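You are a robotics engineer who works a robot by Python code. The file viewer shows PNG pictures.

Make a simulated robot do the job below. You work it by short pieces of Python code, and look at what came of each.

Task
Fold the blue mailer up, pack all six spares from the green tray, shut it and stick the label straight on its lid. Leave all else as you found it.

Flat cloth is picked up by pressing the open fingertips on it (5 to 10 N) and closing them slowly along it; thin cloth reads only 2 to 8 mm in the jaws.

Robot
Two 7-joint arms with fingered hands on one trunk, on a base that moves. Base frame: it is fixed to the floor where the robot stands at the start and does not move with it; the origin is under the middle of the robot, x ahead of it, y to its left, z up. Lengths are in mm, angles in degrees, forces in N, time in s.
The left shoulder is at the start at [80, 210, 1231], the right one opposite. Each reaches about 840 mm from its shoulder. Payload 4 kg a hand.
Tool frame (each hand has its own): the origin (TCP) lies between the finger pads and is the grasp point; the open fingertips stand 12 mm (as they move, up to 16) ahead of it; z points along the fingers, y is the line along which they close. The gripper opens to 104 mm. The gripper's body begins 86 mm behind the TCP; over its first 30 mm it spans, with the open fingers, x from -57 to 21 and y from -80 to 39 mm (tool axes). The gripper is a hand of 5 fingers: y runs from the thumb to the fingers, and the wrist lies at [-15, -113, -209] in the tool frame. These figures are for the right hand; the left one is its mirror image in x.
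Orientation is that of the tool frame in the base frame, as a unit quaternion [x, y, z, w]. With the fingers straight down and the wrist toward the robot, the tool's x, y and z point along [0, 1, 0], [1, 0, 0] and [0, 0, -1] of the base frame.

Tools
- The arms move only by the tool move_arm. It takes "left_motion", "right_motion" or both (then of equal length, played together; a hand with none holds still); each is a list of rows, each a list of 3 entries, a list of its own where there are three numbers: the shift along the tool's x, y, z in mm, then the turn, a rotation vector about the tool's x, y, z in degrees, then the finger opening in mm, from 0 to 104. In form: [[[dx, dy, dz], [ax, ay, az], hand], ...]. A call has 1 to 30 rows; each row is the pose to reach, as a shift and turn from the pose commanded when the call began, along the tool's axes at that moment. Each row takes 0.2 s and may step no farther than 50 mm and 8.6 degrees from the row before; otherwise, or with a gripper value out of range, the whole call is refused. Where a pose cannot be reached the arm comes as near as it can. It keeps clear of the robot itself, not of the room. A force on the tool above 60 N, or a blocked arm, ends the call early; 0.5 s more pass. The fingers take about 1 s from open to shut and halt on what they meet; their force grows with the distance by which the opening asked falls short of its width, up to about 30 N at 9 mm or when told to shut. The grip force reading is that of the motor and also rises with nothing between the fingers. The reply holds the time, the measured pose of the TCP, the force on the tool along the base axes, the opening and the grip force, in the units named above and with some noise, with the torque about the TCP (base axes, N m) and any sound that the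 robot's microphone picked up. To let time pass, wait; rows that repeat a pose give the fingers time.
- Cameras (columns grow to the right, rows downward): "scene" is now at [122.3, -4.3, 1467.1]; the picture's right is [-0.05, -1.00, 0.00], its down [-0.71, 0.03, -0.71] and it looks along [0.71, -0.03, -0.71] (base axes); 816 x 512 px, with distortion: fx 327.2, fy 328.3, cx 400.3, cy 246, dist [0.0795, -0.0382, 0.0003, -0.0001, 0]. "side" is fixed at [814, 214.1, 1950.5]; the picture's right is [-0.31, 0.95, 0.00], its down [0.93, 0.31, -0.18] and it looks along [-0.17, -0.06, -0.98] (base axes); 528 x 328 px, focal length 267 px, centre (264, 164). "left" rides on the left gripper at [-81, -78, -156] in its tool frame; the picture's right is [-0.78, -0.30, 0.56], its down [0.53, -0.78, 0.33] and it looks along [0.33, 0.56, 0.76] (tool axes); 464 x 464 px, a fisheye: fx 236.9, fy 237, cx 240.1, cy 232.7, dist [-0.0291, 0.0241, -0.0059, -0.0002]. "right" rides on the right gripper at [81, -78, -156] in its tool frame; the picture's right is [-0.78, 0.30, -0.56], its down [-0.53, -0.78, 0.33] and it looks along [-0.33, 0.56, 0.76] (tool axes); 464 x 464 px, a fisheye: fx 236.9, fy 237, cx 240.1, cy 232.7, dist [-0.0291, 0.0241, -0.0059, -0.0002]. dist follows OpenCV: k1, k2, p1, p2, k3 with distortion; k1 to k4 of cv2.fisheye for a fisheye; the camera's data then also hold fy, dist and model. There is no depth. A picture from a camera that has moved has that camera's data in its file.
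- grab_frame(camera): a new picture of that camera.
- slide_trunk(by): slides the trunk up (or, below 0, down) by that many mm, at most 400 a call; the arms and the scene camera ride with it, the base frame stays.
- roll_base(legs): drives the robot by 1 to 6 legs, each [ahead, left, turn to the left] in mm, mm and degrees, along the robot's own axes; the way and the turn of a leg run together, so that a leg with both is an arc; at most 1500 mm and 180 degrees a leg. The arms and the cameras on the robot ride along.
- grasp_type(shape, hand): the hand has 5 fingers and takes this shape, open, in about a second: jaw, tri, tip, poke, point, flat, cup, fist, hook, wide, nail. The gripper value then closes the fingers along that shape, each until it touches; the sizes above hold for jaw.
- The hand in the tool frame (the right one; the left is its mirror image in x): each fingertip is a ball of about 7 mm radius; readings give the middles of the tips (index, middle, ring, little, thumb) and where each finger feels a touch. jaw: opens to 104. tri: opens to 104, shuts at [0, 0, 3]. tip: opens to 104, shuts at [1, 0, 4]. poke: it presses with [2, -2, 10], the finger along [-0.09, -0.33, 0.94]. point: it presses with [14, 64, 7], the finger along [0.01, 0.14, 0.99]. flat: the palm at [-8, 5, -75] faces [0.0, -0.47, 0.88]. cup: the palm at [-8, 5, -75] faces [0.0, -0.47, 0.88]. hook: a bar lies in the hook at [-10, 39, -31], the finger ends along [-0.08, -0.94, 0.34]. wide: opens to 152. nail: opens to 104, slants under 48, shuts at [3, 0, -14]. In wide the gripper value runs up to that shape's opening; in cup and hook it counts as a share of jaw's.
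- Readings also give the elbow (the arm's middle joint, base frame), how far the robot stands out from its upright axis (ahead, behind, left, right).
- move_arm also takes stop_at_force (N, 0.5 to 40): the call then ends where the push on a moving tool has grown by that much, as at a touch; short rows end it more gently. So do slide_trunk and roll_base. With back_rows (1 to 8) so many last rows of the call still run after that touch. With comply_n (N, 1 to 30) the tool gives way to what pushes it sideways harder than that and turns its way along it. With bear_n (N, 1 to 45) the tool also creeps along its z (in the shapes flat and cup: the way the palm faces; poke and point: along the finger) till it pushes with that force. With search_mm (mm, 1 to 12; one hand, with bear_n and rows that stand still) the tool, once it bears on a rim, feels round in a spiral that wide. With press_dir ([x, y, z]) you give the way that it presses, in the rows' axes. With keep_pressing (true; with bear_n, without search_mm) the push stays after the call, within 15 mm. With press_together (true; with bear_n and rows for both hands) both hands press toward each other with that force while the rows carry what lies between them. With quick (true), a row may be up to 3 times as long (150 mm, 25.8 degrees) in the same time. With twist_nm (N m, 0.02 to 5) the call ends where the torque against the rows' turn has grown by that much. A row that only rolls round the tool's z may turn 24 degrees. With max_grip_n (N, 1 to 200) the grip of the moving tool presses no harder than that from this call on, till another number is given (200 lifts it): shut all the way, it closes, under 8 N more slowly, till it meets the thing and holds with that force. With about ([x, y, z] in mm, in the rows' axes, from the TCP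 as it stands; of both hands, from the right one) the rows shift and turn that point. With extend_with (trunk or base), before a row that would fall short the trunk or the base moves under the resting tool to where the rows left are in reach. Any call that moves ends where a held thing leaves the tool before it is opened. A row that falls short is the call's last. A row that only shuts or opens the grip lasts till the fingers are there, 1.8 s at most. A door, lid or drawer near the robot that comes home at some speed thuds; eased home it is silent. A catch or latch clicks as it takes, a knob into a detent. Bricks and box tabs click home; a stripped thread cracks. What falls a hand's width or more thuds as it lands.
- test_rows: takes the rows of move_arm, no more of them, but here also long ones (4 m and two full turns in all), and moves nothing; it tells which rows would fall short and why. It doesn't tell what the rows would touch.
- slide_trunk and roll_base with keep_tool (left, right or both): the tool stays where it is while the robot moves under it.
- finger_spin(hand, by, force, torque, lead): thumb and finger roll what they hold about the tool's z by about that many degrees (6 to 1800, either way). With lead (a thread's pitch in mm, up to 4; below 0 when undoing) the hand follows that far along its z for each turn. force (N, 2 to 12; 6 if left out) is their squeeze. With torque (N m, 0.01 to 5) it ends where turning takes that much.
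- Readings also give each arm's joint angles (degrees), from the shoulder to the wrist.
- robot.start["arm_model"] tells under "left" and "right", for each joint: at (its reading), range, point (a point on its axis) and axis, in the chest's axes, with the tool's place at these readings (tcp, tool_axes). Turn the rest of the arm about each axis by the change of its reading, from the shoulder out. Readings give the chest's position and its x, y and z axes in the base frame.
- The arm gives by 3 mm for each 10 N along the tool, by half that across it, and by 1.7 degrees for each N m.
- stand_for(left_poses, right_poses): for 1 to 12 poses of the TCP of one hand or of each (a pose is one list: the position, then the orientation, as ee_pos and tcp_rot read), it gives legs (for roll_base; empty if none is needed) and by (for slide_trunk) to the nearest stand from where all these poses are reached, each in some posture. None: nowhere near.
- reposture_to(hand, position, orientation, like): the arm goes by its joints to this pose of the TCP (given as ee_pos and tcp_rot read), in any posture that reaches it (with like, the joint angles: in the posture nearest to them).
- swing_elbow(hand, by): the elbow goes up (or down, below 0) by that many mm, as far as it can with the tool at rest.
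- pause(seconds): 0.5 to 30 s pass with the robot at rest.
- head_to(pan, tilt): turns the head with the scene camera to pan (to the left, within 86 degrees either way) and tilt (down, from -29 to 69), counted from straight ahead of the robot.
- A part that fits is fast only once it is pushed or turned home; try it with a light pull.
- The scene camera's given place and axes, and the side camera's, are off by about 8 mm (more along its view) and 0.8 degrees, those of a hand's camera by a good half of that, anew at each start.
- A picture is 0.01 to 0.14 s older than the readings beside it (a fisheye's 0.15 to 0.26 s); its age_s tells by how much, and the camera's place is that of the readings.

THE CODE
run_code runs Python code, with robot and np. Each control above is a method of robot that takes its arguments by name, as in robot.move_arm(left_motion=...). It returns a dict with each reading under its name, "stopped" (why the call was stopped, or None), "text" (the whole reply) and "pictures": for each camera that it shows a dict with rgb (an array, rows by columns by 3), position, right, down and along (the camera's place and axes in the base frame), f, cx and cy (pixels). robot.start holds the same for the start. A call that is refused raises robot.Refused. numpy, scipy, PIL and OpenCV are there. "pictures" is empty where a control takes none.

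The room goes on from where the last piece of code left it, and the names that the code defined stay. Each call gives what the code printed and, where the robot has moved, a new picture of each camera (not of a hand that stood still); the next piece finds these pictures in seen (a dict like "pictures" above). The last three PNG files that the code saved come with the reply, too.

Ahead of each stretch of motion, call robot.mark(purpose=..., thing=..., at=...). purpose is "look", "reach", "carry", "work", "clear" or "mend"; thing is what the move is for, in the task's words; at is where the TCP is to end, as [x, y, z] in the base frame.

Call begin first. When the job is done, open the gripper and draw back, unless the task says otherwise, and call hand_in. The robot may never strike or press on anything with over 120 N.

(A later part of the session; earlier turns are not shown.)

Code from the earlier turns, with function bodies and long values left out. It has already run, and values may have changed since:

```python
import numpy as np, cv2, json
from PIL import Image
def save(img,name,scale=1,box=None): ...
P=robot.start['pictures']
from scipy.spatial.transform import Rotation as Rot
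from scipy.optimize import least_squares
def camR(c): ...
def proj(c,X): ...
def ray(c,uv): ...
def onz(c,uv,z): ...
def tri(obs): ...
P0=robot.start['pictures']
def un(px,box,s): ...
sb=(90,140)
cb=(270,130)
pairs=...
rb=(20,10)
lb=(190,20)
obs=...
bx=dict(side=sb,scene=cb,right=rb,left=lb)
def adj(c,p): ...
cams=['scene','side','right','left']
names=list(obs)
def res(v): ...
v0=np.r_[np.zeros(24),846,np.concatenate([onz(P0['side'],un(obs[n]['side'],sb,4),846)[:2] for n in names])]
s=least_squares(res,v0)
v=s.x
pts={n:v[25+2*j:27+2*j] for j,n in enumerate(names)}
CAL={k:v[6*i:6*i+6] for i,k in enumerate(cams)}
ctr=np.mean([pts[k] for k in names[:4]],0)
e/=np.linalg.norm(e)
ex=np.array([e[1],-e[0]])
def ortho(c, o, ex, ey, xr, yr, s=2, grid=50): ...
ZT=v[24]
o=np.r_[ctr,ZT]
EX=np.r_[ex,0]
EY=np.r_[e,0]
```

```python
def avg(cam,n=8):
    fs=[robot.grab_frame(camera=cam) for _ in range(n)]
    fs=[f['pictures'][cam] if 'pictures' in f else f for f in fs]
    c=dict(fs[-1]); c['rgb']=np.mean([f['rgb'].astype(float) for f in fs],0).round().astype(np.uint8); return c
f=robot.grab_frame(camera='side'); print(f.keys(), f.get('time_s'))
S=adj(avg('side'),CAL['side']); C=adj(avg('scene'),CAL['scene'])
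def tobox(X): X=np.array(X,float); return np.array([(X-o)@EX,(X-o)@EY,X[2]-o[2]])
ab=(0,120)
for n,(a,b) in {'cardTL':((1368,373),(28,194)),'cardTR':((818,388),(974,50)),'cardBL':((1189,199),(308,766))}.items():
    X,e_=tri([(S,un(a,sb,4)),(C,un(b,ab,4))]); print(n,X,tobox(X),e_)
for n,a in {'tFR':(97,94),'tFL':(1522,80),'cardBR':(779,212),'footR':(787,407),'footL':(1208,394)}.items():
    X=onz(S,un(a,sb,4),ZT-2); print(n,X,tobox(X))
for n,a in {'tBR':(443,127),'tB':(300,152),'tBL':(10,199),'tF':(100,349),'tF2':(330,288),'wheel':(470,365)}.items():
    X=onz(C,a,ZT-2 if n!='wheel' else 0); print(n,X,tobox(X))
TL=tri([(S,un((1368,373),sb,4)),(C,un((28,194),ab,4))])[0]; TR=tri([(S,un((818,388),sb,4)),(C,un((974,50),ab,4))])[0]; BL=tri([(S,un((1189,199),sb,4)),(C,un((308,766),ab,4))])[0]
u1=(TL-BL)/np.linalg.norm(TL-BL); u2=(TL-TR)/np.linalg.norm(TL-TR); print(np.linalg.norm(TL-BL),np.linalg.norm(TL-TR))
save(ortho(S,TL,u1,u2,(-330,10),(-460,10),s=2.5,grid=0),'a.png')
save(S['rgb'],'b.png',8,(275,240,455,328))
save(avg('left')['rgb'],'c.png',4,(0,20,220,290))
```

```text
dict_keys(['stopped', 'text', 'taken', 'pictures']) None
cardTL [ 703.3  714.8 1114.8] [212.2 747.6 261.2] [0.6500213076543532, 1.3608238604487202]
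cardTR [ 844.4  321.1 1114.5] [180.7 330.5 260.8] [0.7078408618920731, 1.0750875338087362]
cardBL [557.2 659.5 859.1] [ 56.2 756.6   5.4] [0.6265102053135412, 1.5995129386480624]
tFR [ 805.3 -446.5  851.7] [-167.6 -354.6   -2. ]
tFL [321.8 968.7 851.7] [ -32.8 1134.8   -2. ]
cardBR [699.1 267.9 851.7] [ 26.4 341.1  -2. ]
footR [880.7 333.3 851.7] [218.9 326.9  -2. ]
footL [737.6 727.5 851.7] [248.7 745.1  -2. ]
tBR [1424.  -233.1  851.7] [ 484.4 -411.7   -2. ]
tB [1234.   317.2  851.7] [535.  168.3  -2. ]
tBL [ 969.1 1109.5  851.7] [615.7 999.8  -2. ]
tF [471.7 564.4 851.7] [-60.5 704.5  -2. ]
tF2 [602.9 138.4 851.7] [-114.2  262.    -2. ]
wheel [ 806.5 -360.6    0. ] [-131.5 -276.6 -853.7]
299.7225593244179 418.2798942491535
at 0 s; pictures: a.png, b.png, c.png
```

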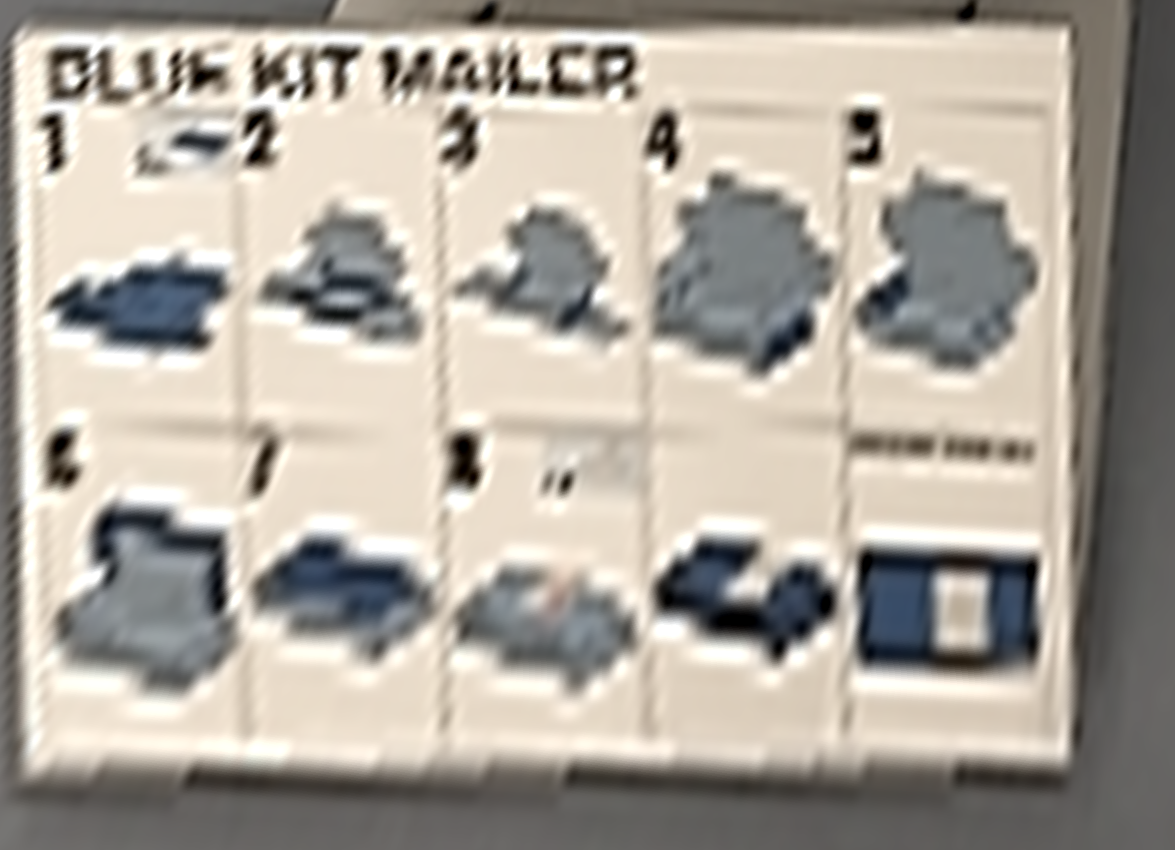

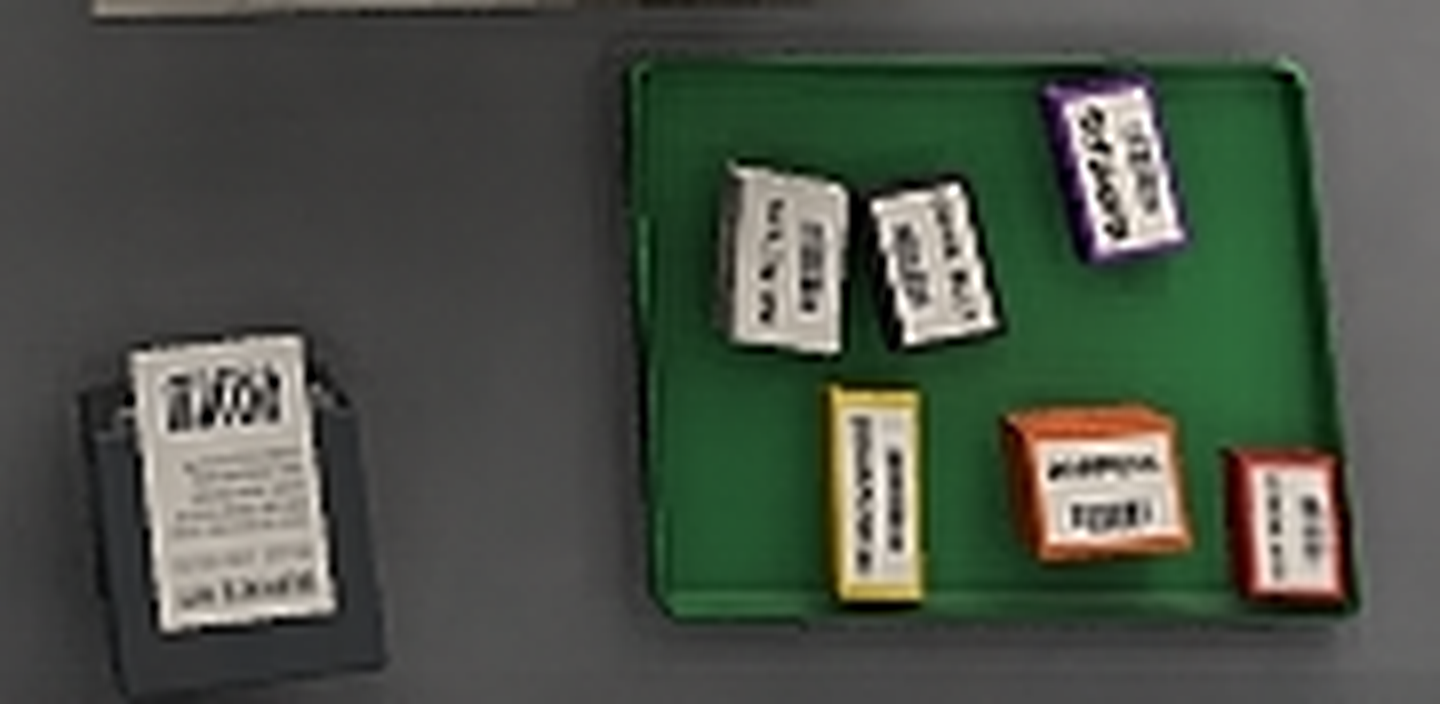

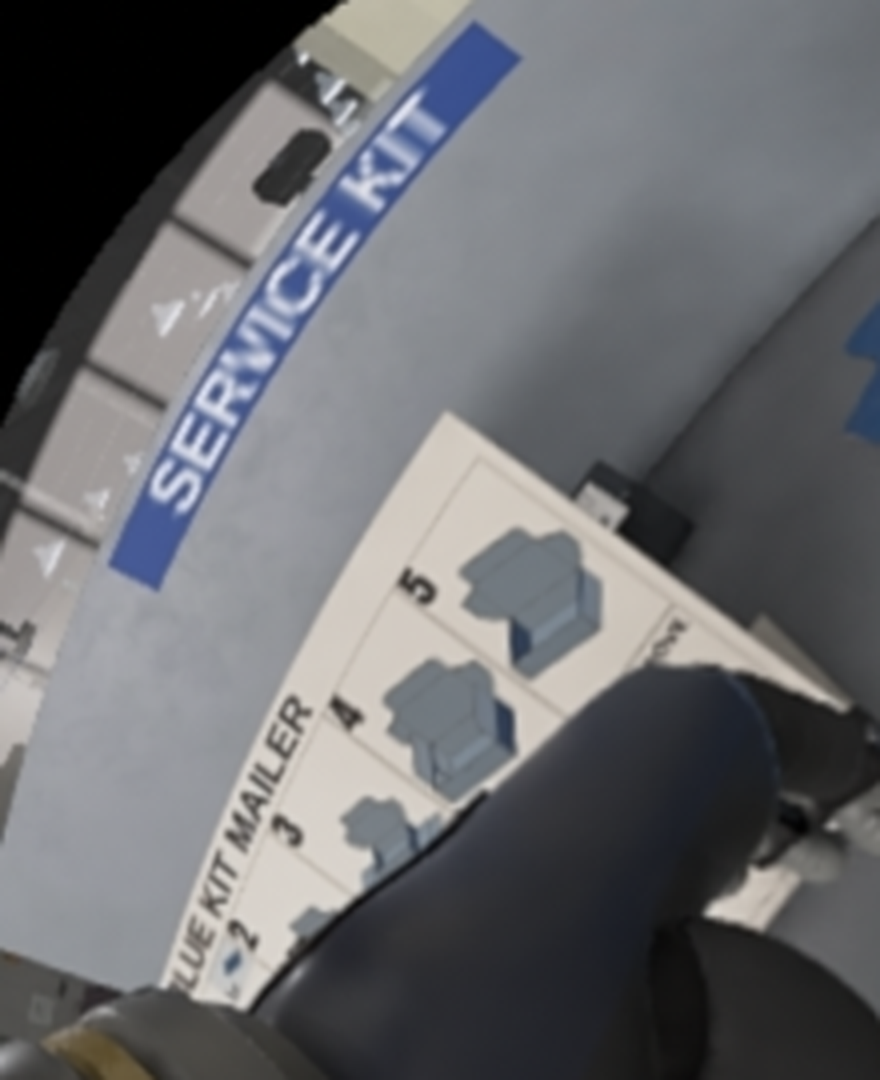

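```python
AM=robot.start['arm_model']
def fk(h,q,full=False):
    m=AM[h]; R=np.eye(3); t=np.zeros(3); pts=[]; axs=[]
    for i in range(7):
        p=np.array(m['point'][i]); a=np.array(m['axis'][i]); a=a/np.linalg.norm(a)
        pts.append(R@p+t); axs.append(R@a)
        Ri=Rot.from_rotvec(a*np.radians(q[i]-m['at'][i])).as_matrix()
        t=R@(p-Ri@p)+t; R=R@Ri
    P_=R@np.array(m['tcp'])+t; Rt=R@np.array(m['tool_axes']).T
    return (P_,Rt,np.array(pts),np.array(axs)) if full else (P_,Rt)
for h in ('left','right'):
    P_,Rt,pp,aa=fk(h,AM[h]['at'],True)
    print(h,'pts in tool',((pp-P_)@Rt).round(0).tolist(),'ax7',(aa[6]@Rt).round(3).tolist())
    print(fk(h,[0]*7,True)[2].round(0).tolist(), fk(h,[0]*7)[0], fk(h,[0]*7)[1].round(2).tolist())
save(avg('right')['rgb'],'a.png',4,(180,170,464,440))
save(C['rgb'],'b.png',6,(470,190,670,330))
save(S['rgb'],'c.png',6,(140,0,340,145))
```

```text
left pts in tool [[23.0, -381.0, -266.0], [23.0, -381.0, -196.0], [16.0, -332.0, -121.0], [-0.0, -234.0, 66.0], [5.0, -208.0, -29.0], [15.0, -113.0, -209.0], [15.0, -71.0, -153.0]] ax7 [-0.0, -0.602, -0.799]
[[77.0, 210.0, 70.0], [77.0, 210.0, 0.0], [77.0, 210.0, -90.0], [58.0, 210.0, -300.0], [78.0, 210.0, -396.0], [79.0, 210.0, -600.0], [79.0, 210.0, -670.0]] [  43.8  195.1 -835.2] [[-0.0, 0.8, -0.6], [1.0, 0.0, -0.0], [-0.0, -0.6, -0.8]]
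right pts in tool [[9.0, -412.0, -300.0], [9.0, -412.0, -230.0], [4.0, -368.0, -152.0], [-9.0, -281.0, 40.0], [-10.0, -238.0, -48.0], [-15.0, -113.0, -209.0], [-15.0, -71.0, -153.0]] ax7 [0.0, 0.602, 0.799]
[[77.0, -210.0, 70.0], [77.0, -210.0, 0.0], [77.0, -210.0, -90.0], [58.0, -210.0, -300.0], [78.0, -210.0, -396.0], [79.0, -210.0, -600.0], [79.0, -210.0, -670.0]] [  43.8 -195.  -835.1] [[-0.0, 0.8, -0.6], [1.0, -0.0, -0.0], [-0.0, -0.6, -0.8]]
at 0 s; pictures: a.png, b.png, c.png
```

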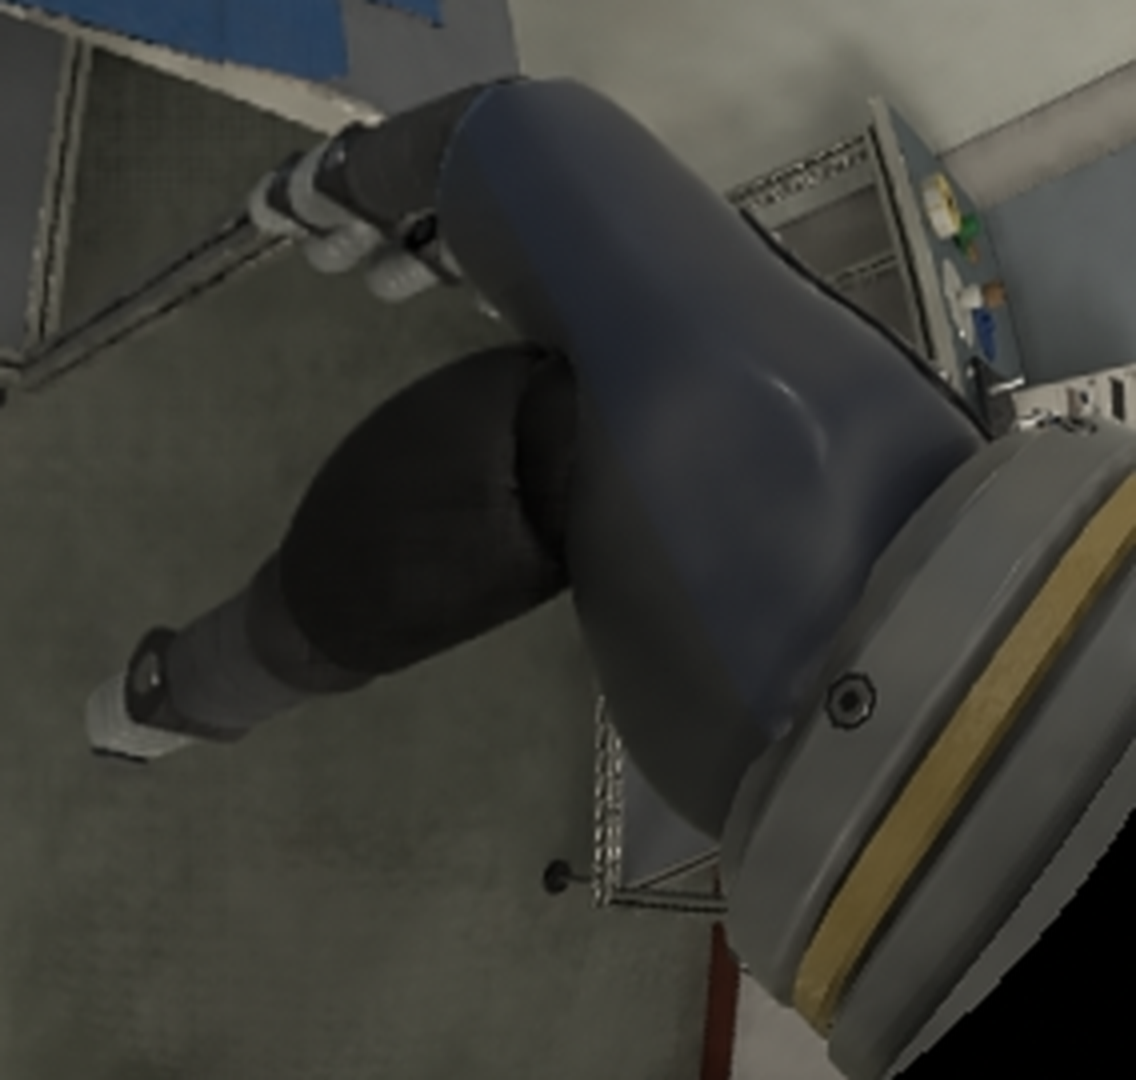

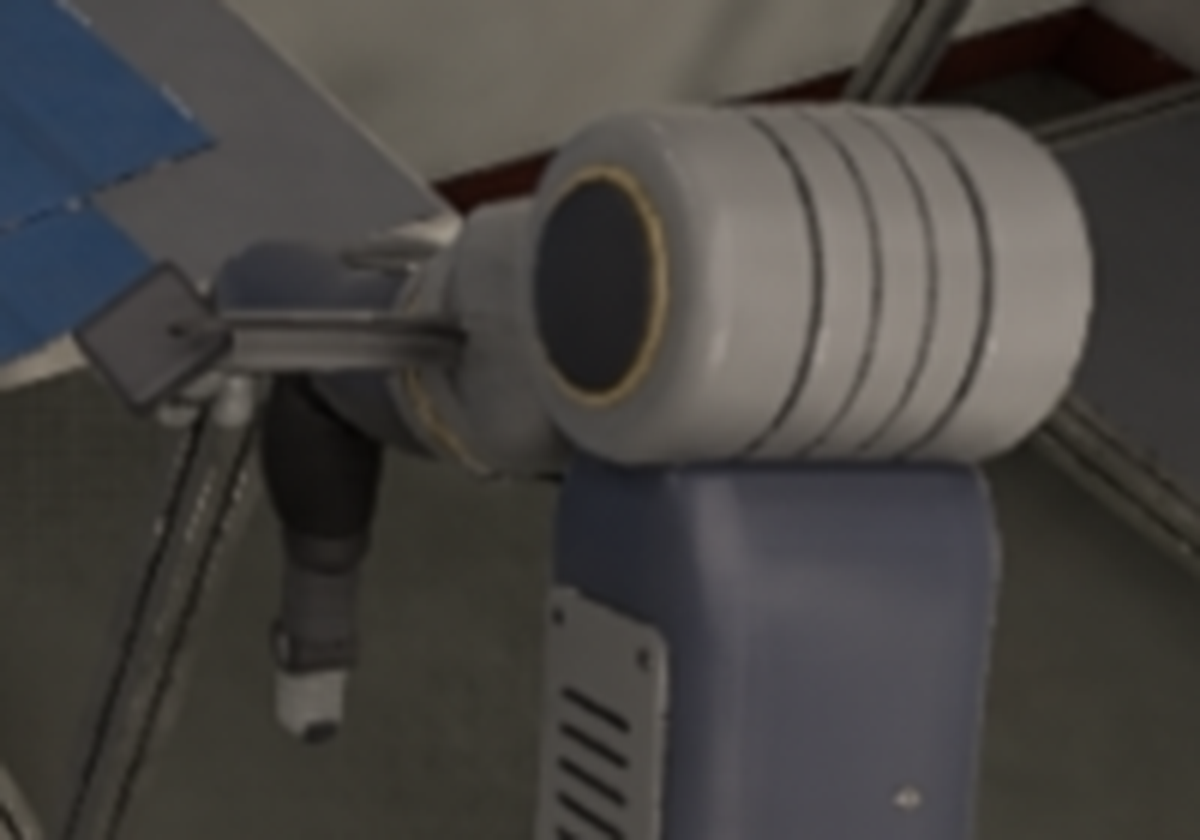

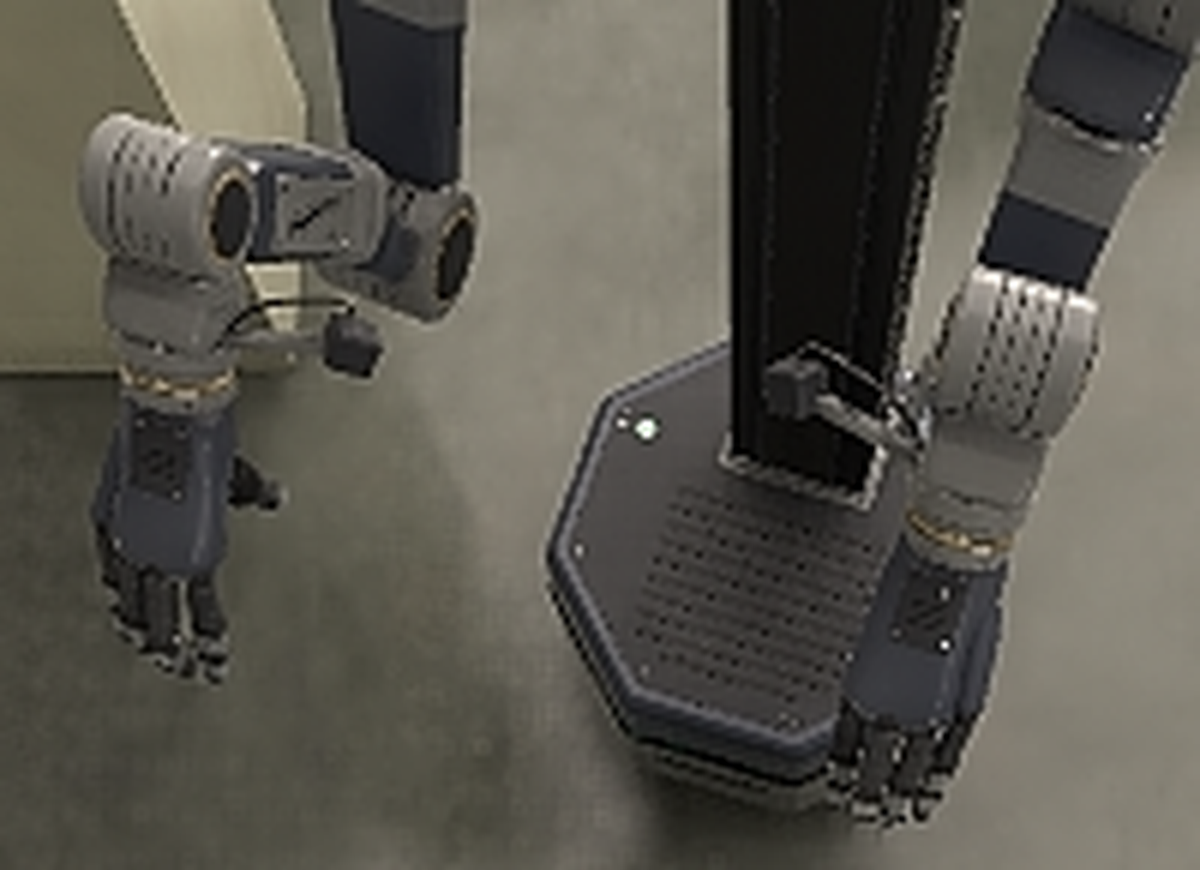

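```python
from scipy.spatial.transform import Slerp
R0=np.array([[0,1,0],[1,0,0],[0,0,-1.]]).T
def Rz(a): return Rot.from_euler('z',a,degrees=True).as_matrix()
def Ry(a): return Rot.from_euler('y',a,degrees=True).as_matrix()
def Rx(a): return Rot.from_euler('x',a,degrees=True).as_matrix()
def ori(yaw=0,pitch=0,roll=0): return Rz(yaw)@Ry(-pitch)@Rx(roll)@R0
def axes(z,y):
    z=np.array(z,float); z/=np.linalg.norm(z); y=np.array(y,float); y-=z*(y@z); y/=np.linalg.norm(y); return np.array([np.cross(y,z),y,z]).T
def _rv(a,t):
    K=np.array([[0,-a[2],a[1]],[a[2],0,-a[0]],[-a[1],a[0],0]]); return np.eye(3)+np.sin(t)*K+(1-np.cos(t))*K@K
_AM={h:(np.array(AM[h]['point']),np.array([np.array(a)/np.linalg.norm(a) for a in AM[h]['axis']]),np.array(AM[h]['at']),np.array(AM[h]['tcp']),Rot.from_matrix(np.array(AM[h]['tool_axes']).T).as_matrix(),np.array(AM[h]['range'])) for h in AM}
def fk(h,q,full=False):
    pt,ax,at,tcp,T,_=_AM[h]; R=np.eye(3); t=np.zeros(3); pts=[]; axs=[]
    for i in range(7):
        p=pt[i]; pts.append(R@p+t); axs.append(R@ax[i]); Ri=_rv(ax[i],np.radians(q[i]-at[i])); t=R@(p-Ri@p)+t; R=R@Ri
    return (R@tcp+t,R@T,np.array(pts),np.array(axs)) if full else (R@tcp+t,R@T)
def ik(h,p,R,q0,it=60,pull=0.0):
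    q=np.array(q0,float); rg=_AM[h][5]
    for _ in range(it):
        P_,Rt,pp,aa=fk(h,q,True); e=np.r_[p-P_,Rot.from_matrix(R@Rt.T).as_rotvec()*200]
        if np.linalg.norm(e)<0.2 and not pull: break
        J=np.vstack([np.cross(aa,P_-pp).T,aa.T*200]); Ji=J.T@np.linalg.inv(J@J.T+25*np.eye(6))
        n=np.linalg.norm(e); dq=np.degrees(Ji@(e*min(1,60/max(n,1e-6))))
        mid=rg.mean(1); half=(rg[:,1]-rg[:,0])/2; g=-((q-mid)/half)**5*6
        if pull: dq+=(np.eye(7)-Ji@J)@g*pull
        q=np.clip(q+dq,rg[:,0],rg[:,1])
    P_,Rt=fk(h,q); return q,np.linalg.norm(p-P_),np.degrees(np.linalg.norm(Rot.from_matrix(R@Rt.T).as_rotvec()))
def at_tip(p,R,tip): return np.array(p,float)-R@np.array(tip,float)
keys={
'holdL':('left',(20,50,10),ori(-30,0),(0,0,0)),
'holdR':('right',(20,-50,10),ori(30,0),(0,0,0)),
'front0':('right',(-150,20,-12),ori(30,20),(0,108,-18)),
'front1':('right',(-50,20,62),ori(30,0),(0,108,-18)),
'lidchisel':('right',(215,-185,5),ori(55,15),(0,-22,-5)),
'lid30':('right',(200,-150,55),axes((.2,1,-.3),(.7,0,-.7)),(6,55,3)),
'lid110':('right',(45,-140,135),axes((.2,1,-.2),(1,0,0)),(6,55,3)),
'sideR':('right',(0,-288,5),ori(80,15),(0,-22,-5)),
'sideRtop':('right',(0,-130,140),ori(90,10),(0,0,0)),
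'sideRin':('right',(0,-125,35),ori(90,0),(0,0,0)),
'sideL':('left',(0,288,5),ori(-80,15),(0,22*-1,-5)),
}
for X0,ZC in [(-480,1230),(-480,1300),(-520,1230)]:
    print('stand',X0,ZC)
    for k,(h,p,R,tip) in keys.items():
        pc=at_tip(p,R,tip)-np.array([X0,0,ZC-ZT])
        q,ep,er=ik(h,pc,R,AM[h]['at'],it=120,pull=1.0)
        print('  ',k,q.round(0),round(ep),round(er),'elbow',(fk(h,q,True)[2][3]+[X0,0,ZC-ZT]).round(0))
for px in [(550,553),(607,400),(640,710),(795,760)]:
    for z in (150,250): print(px,z,onz(S,un(px,(140,0),6),z))
```

```text
stand -480 1230
   holdL [-15.  18.   0.  94.   9. -77. -14.] 0 0 elbow [-330.  191.   85.]
   holdR [ -2.  19. -16.  94.  12. -76. -10.] 0 0 elbow [-324. -212.   86.]
   front0 [-11. -48. -17. 113.  -6. -11.  -8.] 0 0 elbow [-632. -261.  189.]
   front1 [-11.  -5. -21. 126.  -2. -84.  -0.] 0 0 elbow [-447. -225.   80.]
   lidchisel [ 10.  64.  -2.  12.  55. -62. -85.] 0 0 elbow [-146. -258.  229.]
   lid30 [  2.  35.  14.  69.  36. -77.  56.] 0 0 elbow [-245. -212.  121.]
   lid110 [  3.  -2.  20. 101.  78. -67.   6.] 0 0 elbow [-429. -201.   77.]
   sideR [ 58.  45. -57.  63.  88. -90. -89.] 0 0 elbow [-307. -391.  157.]
   sideRtop [ 47.  63. -67.  82. 100. -84. -61.] 0 0 elbow [-236. -414.  232.]
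   sideRin [ 41.  49. -65.  78.  78. -85. -65.] 0 0 elbow [-247. -369.  175.]
   sideL [ 56.  43. -51.  63.  84. -93. -89.] 0 0 elbow [-305.  380.  149.]
stand -480 1300
   holdL [-16.  14.   1.  86.  10. -64. -17.] 0 0 elbow [-353.  195.  150.]
   holdR [ -3.  14. -14.  86.  12. -63. -13.] 0 0 elbow [-349. -212.  151.]
   front0 [-11. -42. -16.  98.   6.  -1. -18.] 0 0 elbow [-611. -257.  235.]
   front1 [ -9. -14. -19. 117.  -2. -67.  -3.] 0 0 elbow [-490. -231.  160.]
   lidchisel [  11.   72.    4.    2.   60.  -52. -105.] 128 16 elbow [-129. -261.  334.]
   lid30 [  1.  33.  18.  59.  38. -68.  46.] 0 0 elbow [-256. -207.  184.]
   lid110 [  7.  -3.  16.  89.  84. -64.  -9.] 0 0 elbow [-438. -200.  148.]
   sideR [  49.   38.  -43.   51.   77.  -90. -101.] 0 0 elbow [-299. -351.  202.]
   sideRtop [ 46.  51. -65.  78.  90. -84. -69.] 0 0 elbow [-256. -386.  253.]
   sideRin [ 34.  36. -50.  71.  63. -87. -76.] 0 0 elbow [-272. -315.  197.]
   sideL [  45.   36.  -33.   51.   70.  -94. -101.] 0 0 elbow [-294.  334.  195.]
stand -520 1230
   holdL [-14.  25.  -0.  85.  10. -75. -16.] 0 0 elbow [-337.  185.   96.]
   holdR [ -2.  26. -16.  85.  14. -74. -11.] 0 0 elbow [-330. -211.   98.]
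   front0 [-12. -40. -15. 112.  -1. -17. -11.] 0 0 elbow [-643. -259.  157.]
   front1 [ -9.   2. -18. 120.   2. -85.  -2.] 0 0 elbow [-449. -217.   76.]
   lidchisel [ 10.  82.   4.   2.  57. -53. -99.] 165 21 elbow [-154. -261.  314.]
   lid30 [  1.  43.  18.  57.  34. -73.  52.] 0 0 elbow [-251. -209.  146.]
   lid110 [  3.   6.  19.  95.  75. -66.   6.] 0 0 elbow [-430. -204.   76.]
   sideR [ 47.  49. -49.  51.  86. -90. -92.] 0 0 elbow [-306. -380.  170.]
   sideRtop [ 40.  64. -62.  71.  99. -86. -65.] 0 0 elbow [-249. -393.  239.]
   sideRin [ 33.  53. -59.  67.  78. -85. -69.] 0 0 elbow [-258. -351.  186.]
   sideL [ 45.  47. -42.  51.  81. -93. -92.] 0 0 elbow [-303.  368.  162.]
(550, 553) 150 [  52.6 -281.4  150. ]
(550, 553) 250 [  94.8 -253.9  250. ]
(607, 400) 150 [-159.9 -282.6  150. ]
(607, 400) 250 [-105.9 -255.   250. ]
(640, 710) 150 [ 207.1 -113.5  150. ]
(640, 710) 250 [240.7 -95.3 250. ]
(795, 760) 150 [208.4  79.6 150. ]
(795, 760) 250 [241.9  87.1 250. ]
at 0 s; pictures: none, as the robot has not moved
```

```python
ST=dict(robot.start)
BOX=dict(p=np.array([814.0,-54.4,ZT]),yaw=24.04)
def b2w(p): return BOX['p']+Rz(BOX['yaw'])@np.array(p,float)
def w2b(p): return Rz(BOX['yaw']).T@(np.array(p,float)-BOX['p'])
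def upd(r):
    for k,v_ in r.items():
        if k!='pictures': ST[k]=v_
    return r
def cur(h):
    Rw=Rot.from_quat(ST[h+'_tcp_rot']).as_matrix(); return w2b(ST[h+'_ee_pos']),Rz(BOX['yaw']).T@Rw
def tips(h):
    p,R=cur(h); return p+np.array(ST[h+'_fingertips'])@R.T
GAP={'left':104,'right':104}
def brief(r,hs=('left','right')):
    print('t',r.get('time_s'),'stopped:',r.get('stopped'))
    known=set(robot.start.keys())
    for h in hs:
        p,R=cur(h); F=Rz(BOX['yaw']).T@np.array(ST[h+'_force'])
        print(' ',h,'p',p,'F',F,'gap',ST[h+'_finger_gap'],'grip',ST[h+'_grip_force'],'q',np.round(ST[h+'_joint angles']).astype(int).tolist())
    for l in r['text'].split('\n'):
        if l.split(':')[0] not in known: print('  |',l)
def path(h,wps,v=220,w=38,smooth=0.0):
    p,R=cur(h); Ps=[p]; Rs=[R]; Gs=[GAP[h]]; ts=[0.]
    for wp in wps:
        p2=Ps[-1] if wp[0] is None else np.array(wp[0],float); R2=Rs[-1] if len(wp)<2 or wp[1] is None else wp[1]
        g2=Gs[-1] if len(wp)<3 or wp[2] is None else wp[2]; vv=wp[3] if len(wp)>3 else v
        d=np.linalg.norm(p2-Ps[-1]); a=np.degrees(np.linalg.norm(Rot.from_matrix(Rs[-1].T@R2).as_rotvec()))
        ts.append(ts[-1]+max(d/vv,a/w,abs(g2-Gs[-1])/110,1e-3)); Ps.append(p2); Rs.append(R2); Gs.append(g2)
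    ts=np.array(ts); Ps=np.array(Ps); sl=Slerp(ts,Rot.from_matrix(np.array(Rs)))
    def f(u):
        t=u*ts[-1]; hw=min(smooth,t,ts[-1]-t); tt=np.clip(t+np.linspace(-hw,hw,7),0,ts[-1])
        return np.array([np.interp(tt,ts,Ps[:,i]).mean() for i in range(3)]),sl(tt).mean().as_matrix(),float(np.interp(t,ts,Gs))
    return f,ts[-1]
def ease(n):
    wts=np.ones(n)
    if n>=4: wts[0]=.5; wts[-1]=.45
    if n>=8: wts[1]=.85; wts[-2]=.8
    return np.cumsum(wts)/wts.sum()
def plan(left=None,right=None,v=220,w=38,smooth=0.2,n=None):
    fs={h:path(h,x,v,w,smooth) for h,x in (('left',left),('right',right)) if x is not None}
    T=max(f[1] for f in fs.values()); k=T/0.2
    if n is None: n=int(np.ceil(k+(1.4 if k>=6 else 1.05 if k>=2 else 0)))
    return {h:[f[0](u) for u in ease(max(n,1))] for h,f in fs.items()}
def torows(h,poses,ref=None):
    p,R=ref or cur(h)
    return [[(R.T@(q-p)).round(2).tolist(),np.degrees(Rot.from_matrix(R.T@Q).as_rotvec()).round(2).tolist(),round(float(np.clip(g,0,152)),1)] for q,Q,g in poses]
def run(pl,hold=0,quiet=False,**kw):
    pl={h:list(x)+[x[-1]]*hold for h,x in pl.items()}; n=len(next(iter(pl.values()))); i=0; ref={h:None for h in pl}
    while i<n:
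        m=min(30,n-i); r=upd(robot.move_arm(**{h+'_motion':torows(h,x[i:i+m],ref[h]) for h,x in pl.items()},**kw)); i+=m
        for h in pl: GAP[h]=pl[h][i-1][2]; ref[h]=pl[h][i-1][:2]
        if r.get('stopped') or not quiet: brief(r,tuple(pl))
        if r.get('stopped'): break
    return r
def test(pl):
    n=len(next(iter(pl.values()))); idx=np.unique(np.linspace(0,n-1,min(n,30)).round().astype(int))
    r=robot.test_rows(**{h+'_motion':torows(h,[x[i] for i in idx]) for h,x in pl.items()}); print('test',n,'rows:',r['text'] if isinstance(r,dict) and 'text' in r else r)
def mark(purpose,thing,p): robot.mark(purpose=purpose,thing=thing,at=b2w(p).round(0).tolist())
def cam(name,n=1):
    c=avg(name,n); return adj(c,CAL[name])
def arc_leg(tx,ty,th):
    x,y,h0=ST['robot x, y, heading']; d=Rz(-h0)[:2,:2]@np.array([tx-x,ty-y]); a=np.radians(th-h0)
    if abs(a)<1e-6: return [float(d[0]),float(d[1]),0.]
    V=np.array([[np.sin(a),-(1-np.cos(a))],[1-np.cos(a),np.sin(a)]])/a; u=np.linalg.solve(V,d)
    return [round(float(u[0]),1),round(float(u[1]),1),round(float(th-h0),1)]
tgt=b2w((-478,0,0)); leg=arc_leg(tgt[0],tgt[1],BOX['yaw']); print(tgt,leg)
mark('reach','blue mailer',(17,-218,147))
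r=upd(robot.roll_base(legs=[leg])); brief(r); print(ST['robot x, y, heading'],w2b(ST['robot x, y, heading'][:2]+[0]))
```

```text
[ 377.5 -249.1  853.7] [320.8, -323.5, 24.1]
t 3.4 stopped: None
  left p [ -7.  194.  180.4] F [0.  0.3 0. ] gap 103.8 grip 0.1 q [-8, 34, 7, 119, -5, -116, -3]
  right p [  28.6 -211.1  146.8] F [ 0.6  0.4 -0.5] gap 103.5 grip 0.1 q [7, 30, -3, 112, 4, -105, -2]
[385.5, -244.8, 24.8] [-468.9    0.7 -853.7]
at 3 s; pictures: scene, right, left, side
```

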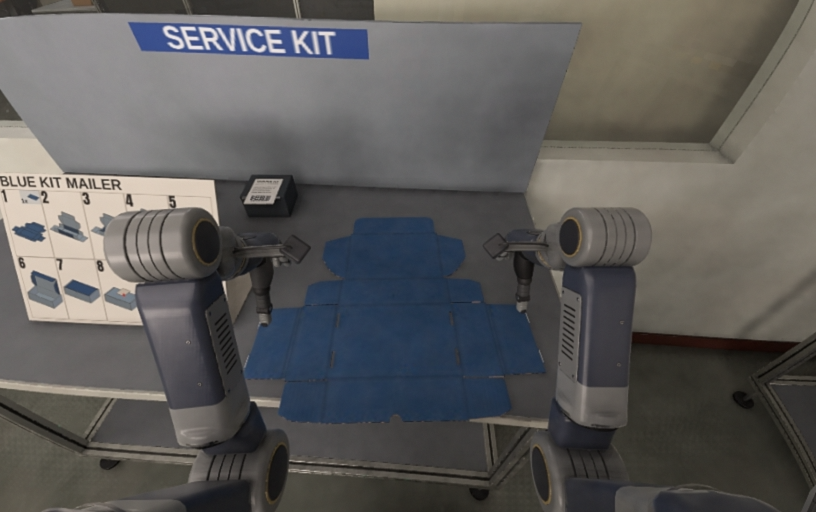

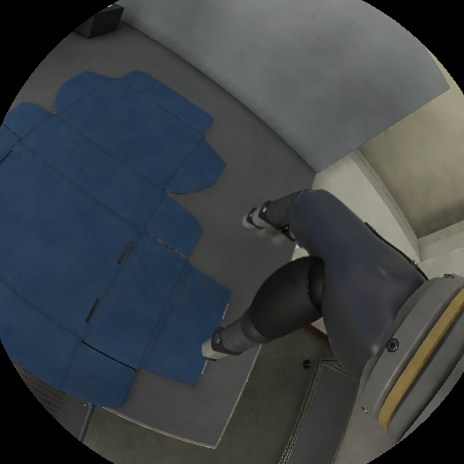

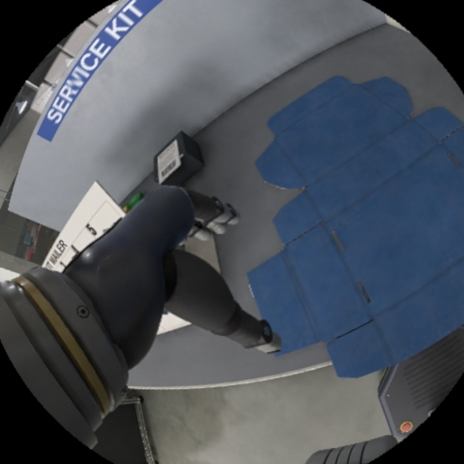

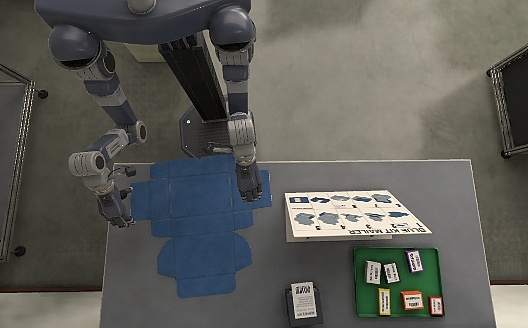

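```python
P1={k:avg(k,6) for k in cams}
def top(c,xr=(-200,430),yr=(-330,330),s=2,z=0,grid=50): return ortho(c,b2w((0,0,z)),Rz(BOX['yaw'])[:,0],Rz(BOX['yaw'])[:,1],xr,yr,s,grid)
save(top(adj(P1['right'],CAL['right']),(-180,400),(-310,200)),'a.png')
save(top(adj(P1['left'],CAL['left']),(-180,400),(-200,310)),'b.png')
save(P1['scene']['rgb'],'c.png',5,(0,165,310,335))
```

```text
at 3 s; pictures: a.png, b.png, c.png
```

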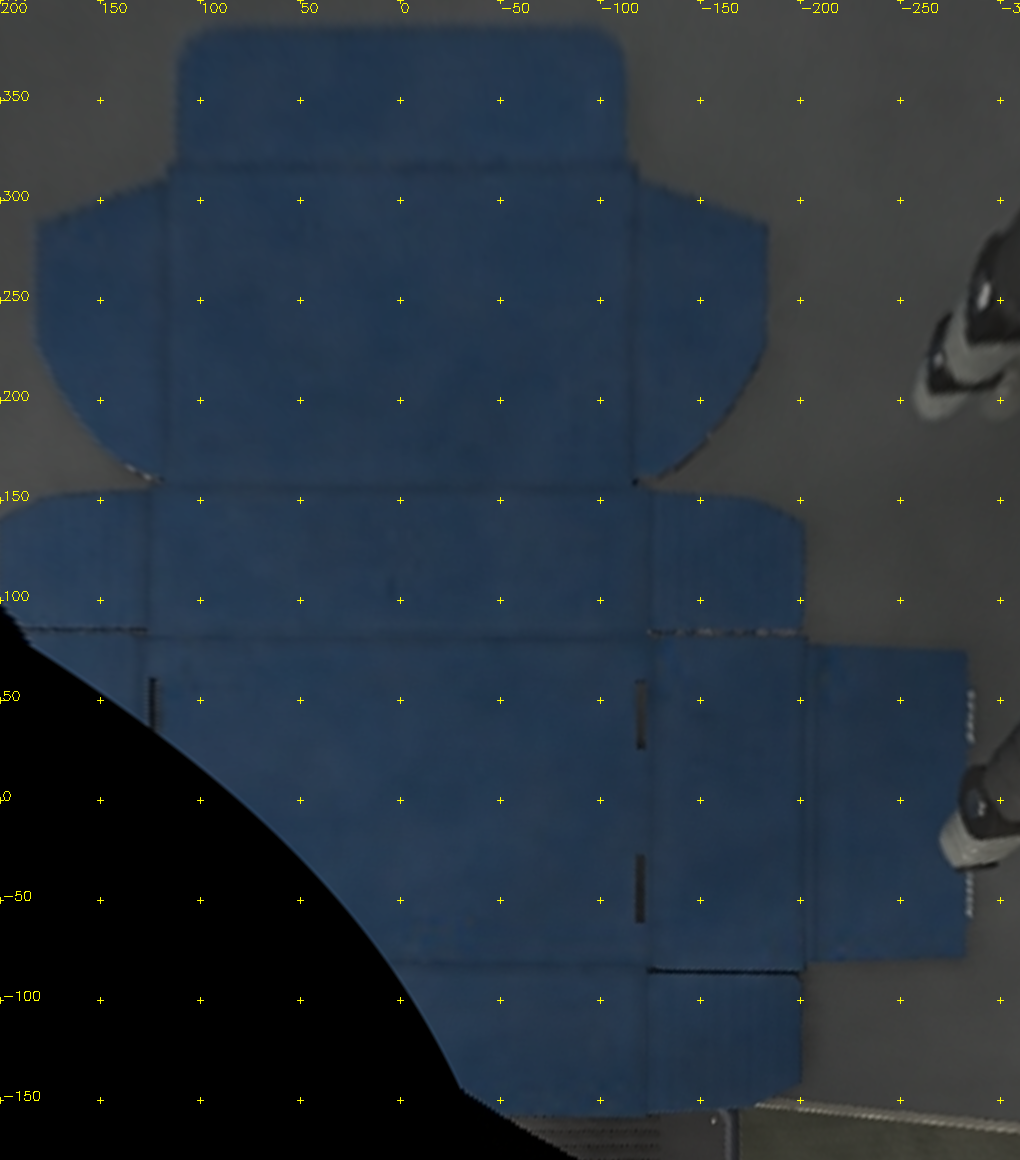

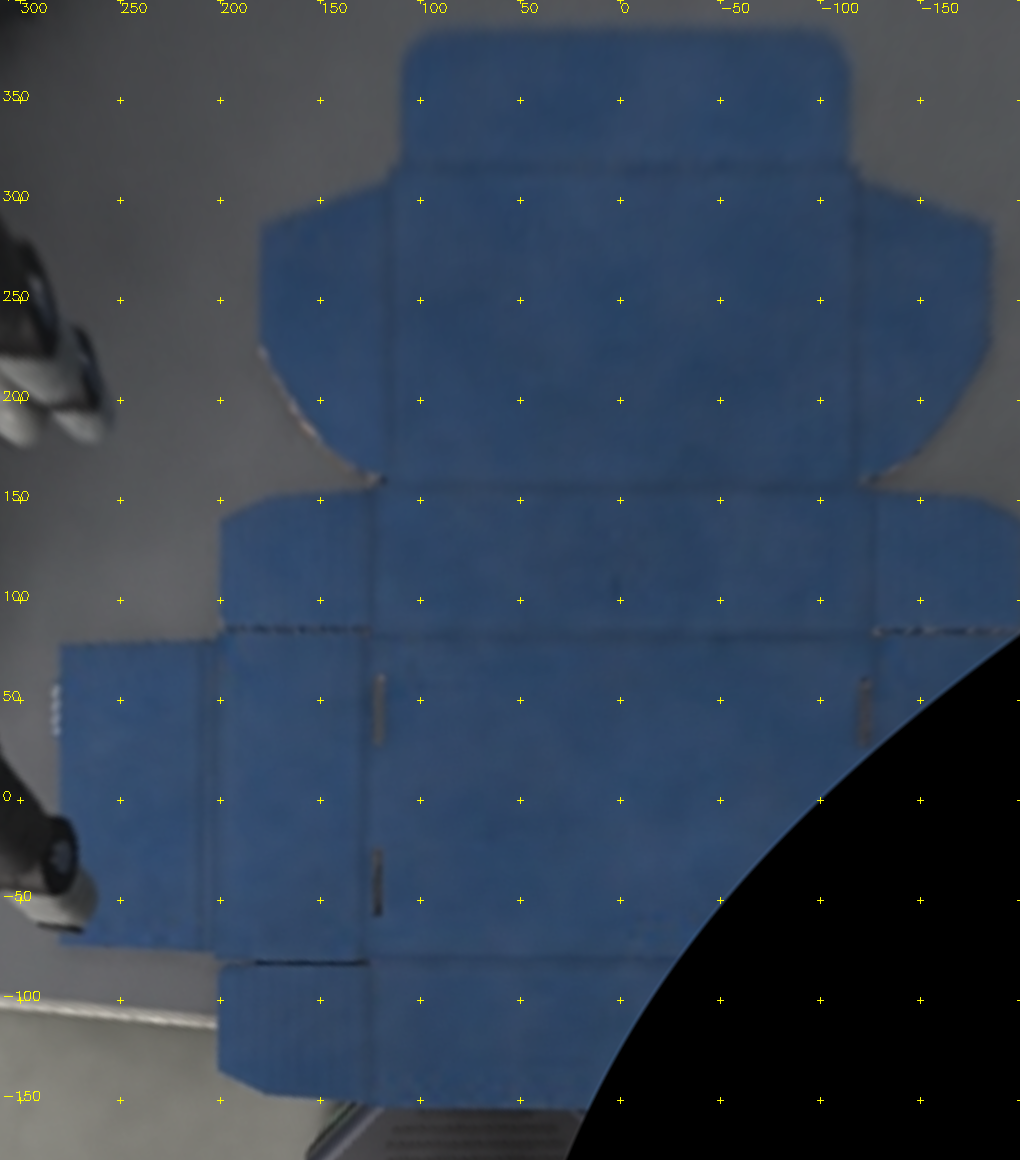

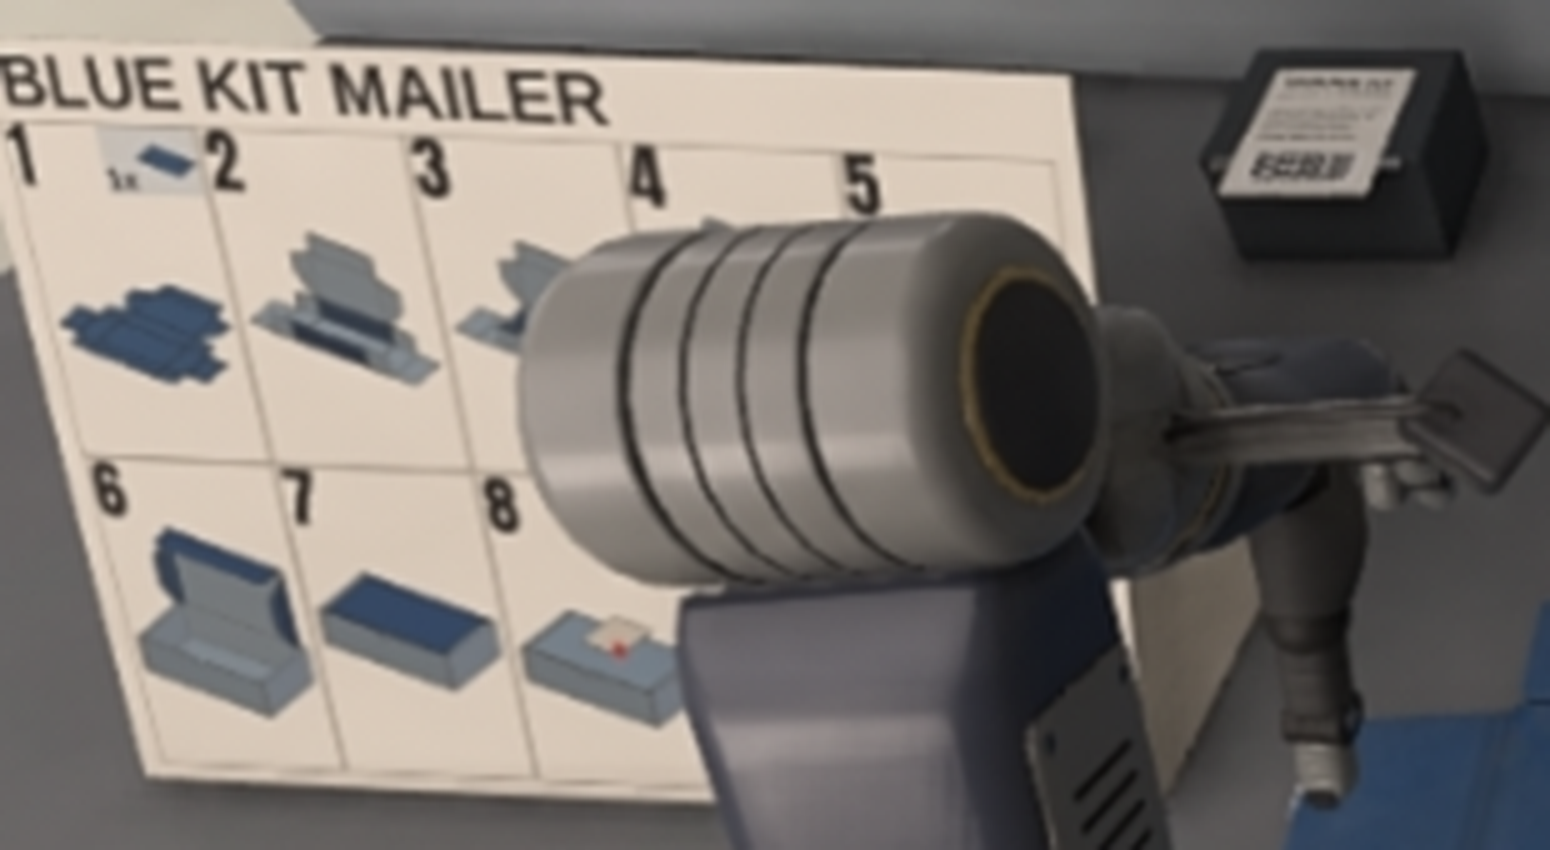

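```python
mark('reach','blue mailer',(45,-50,10))
r=upd(robot.grasp_type(shape='nail',hand='right')); print(ST['right_fingertips'],ST['right_finger_gap'])
r=upd(robot.grasp_type(shape='flat',hand='left')); print(ST['left_fingertips'],ST['left_finger_gap']); brief(r)
a=avg('right',4); b=avg('left',4)
save(a['rgb'],'a.png',4,(170,150,400,400)); save(b['rgb'],'b.png',3,(60,100,360,400))
```

```text
[[0.0, 58.9, 2.4], [-9.7, -3.6, -43.1], [-24.0, -7.1, -51.8], [-36.0, -9.5, -54.5], [0.4, -59.0, 1.9]] 97.7
[[-11.5, 95.3, -23.5], [11.0, 104.0, -17.3], [32.0, 94.3, -19.9], [54.0, 73.6, -32.9], [-47.5, 50.1, -44.3]] 96.0
t 5.2 stopped: None
  left p [ -6.8 194.  180.2] F [ 0.2  0.2 -0.7] gap 96.0 grip 0.1 q [-8, 34, 7, 119, -5, -116, -3]
  right p [  28.7 -211.   146.6] F [-0.  -1.1 -0.3] gap 97.7 grip 0.0 q [7, 30, -3, 112, 4, -105, -2]
at 6 s; pictures: scene, right, left, side, a.png, b.png
```

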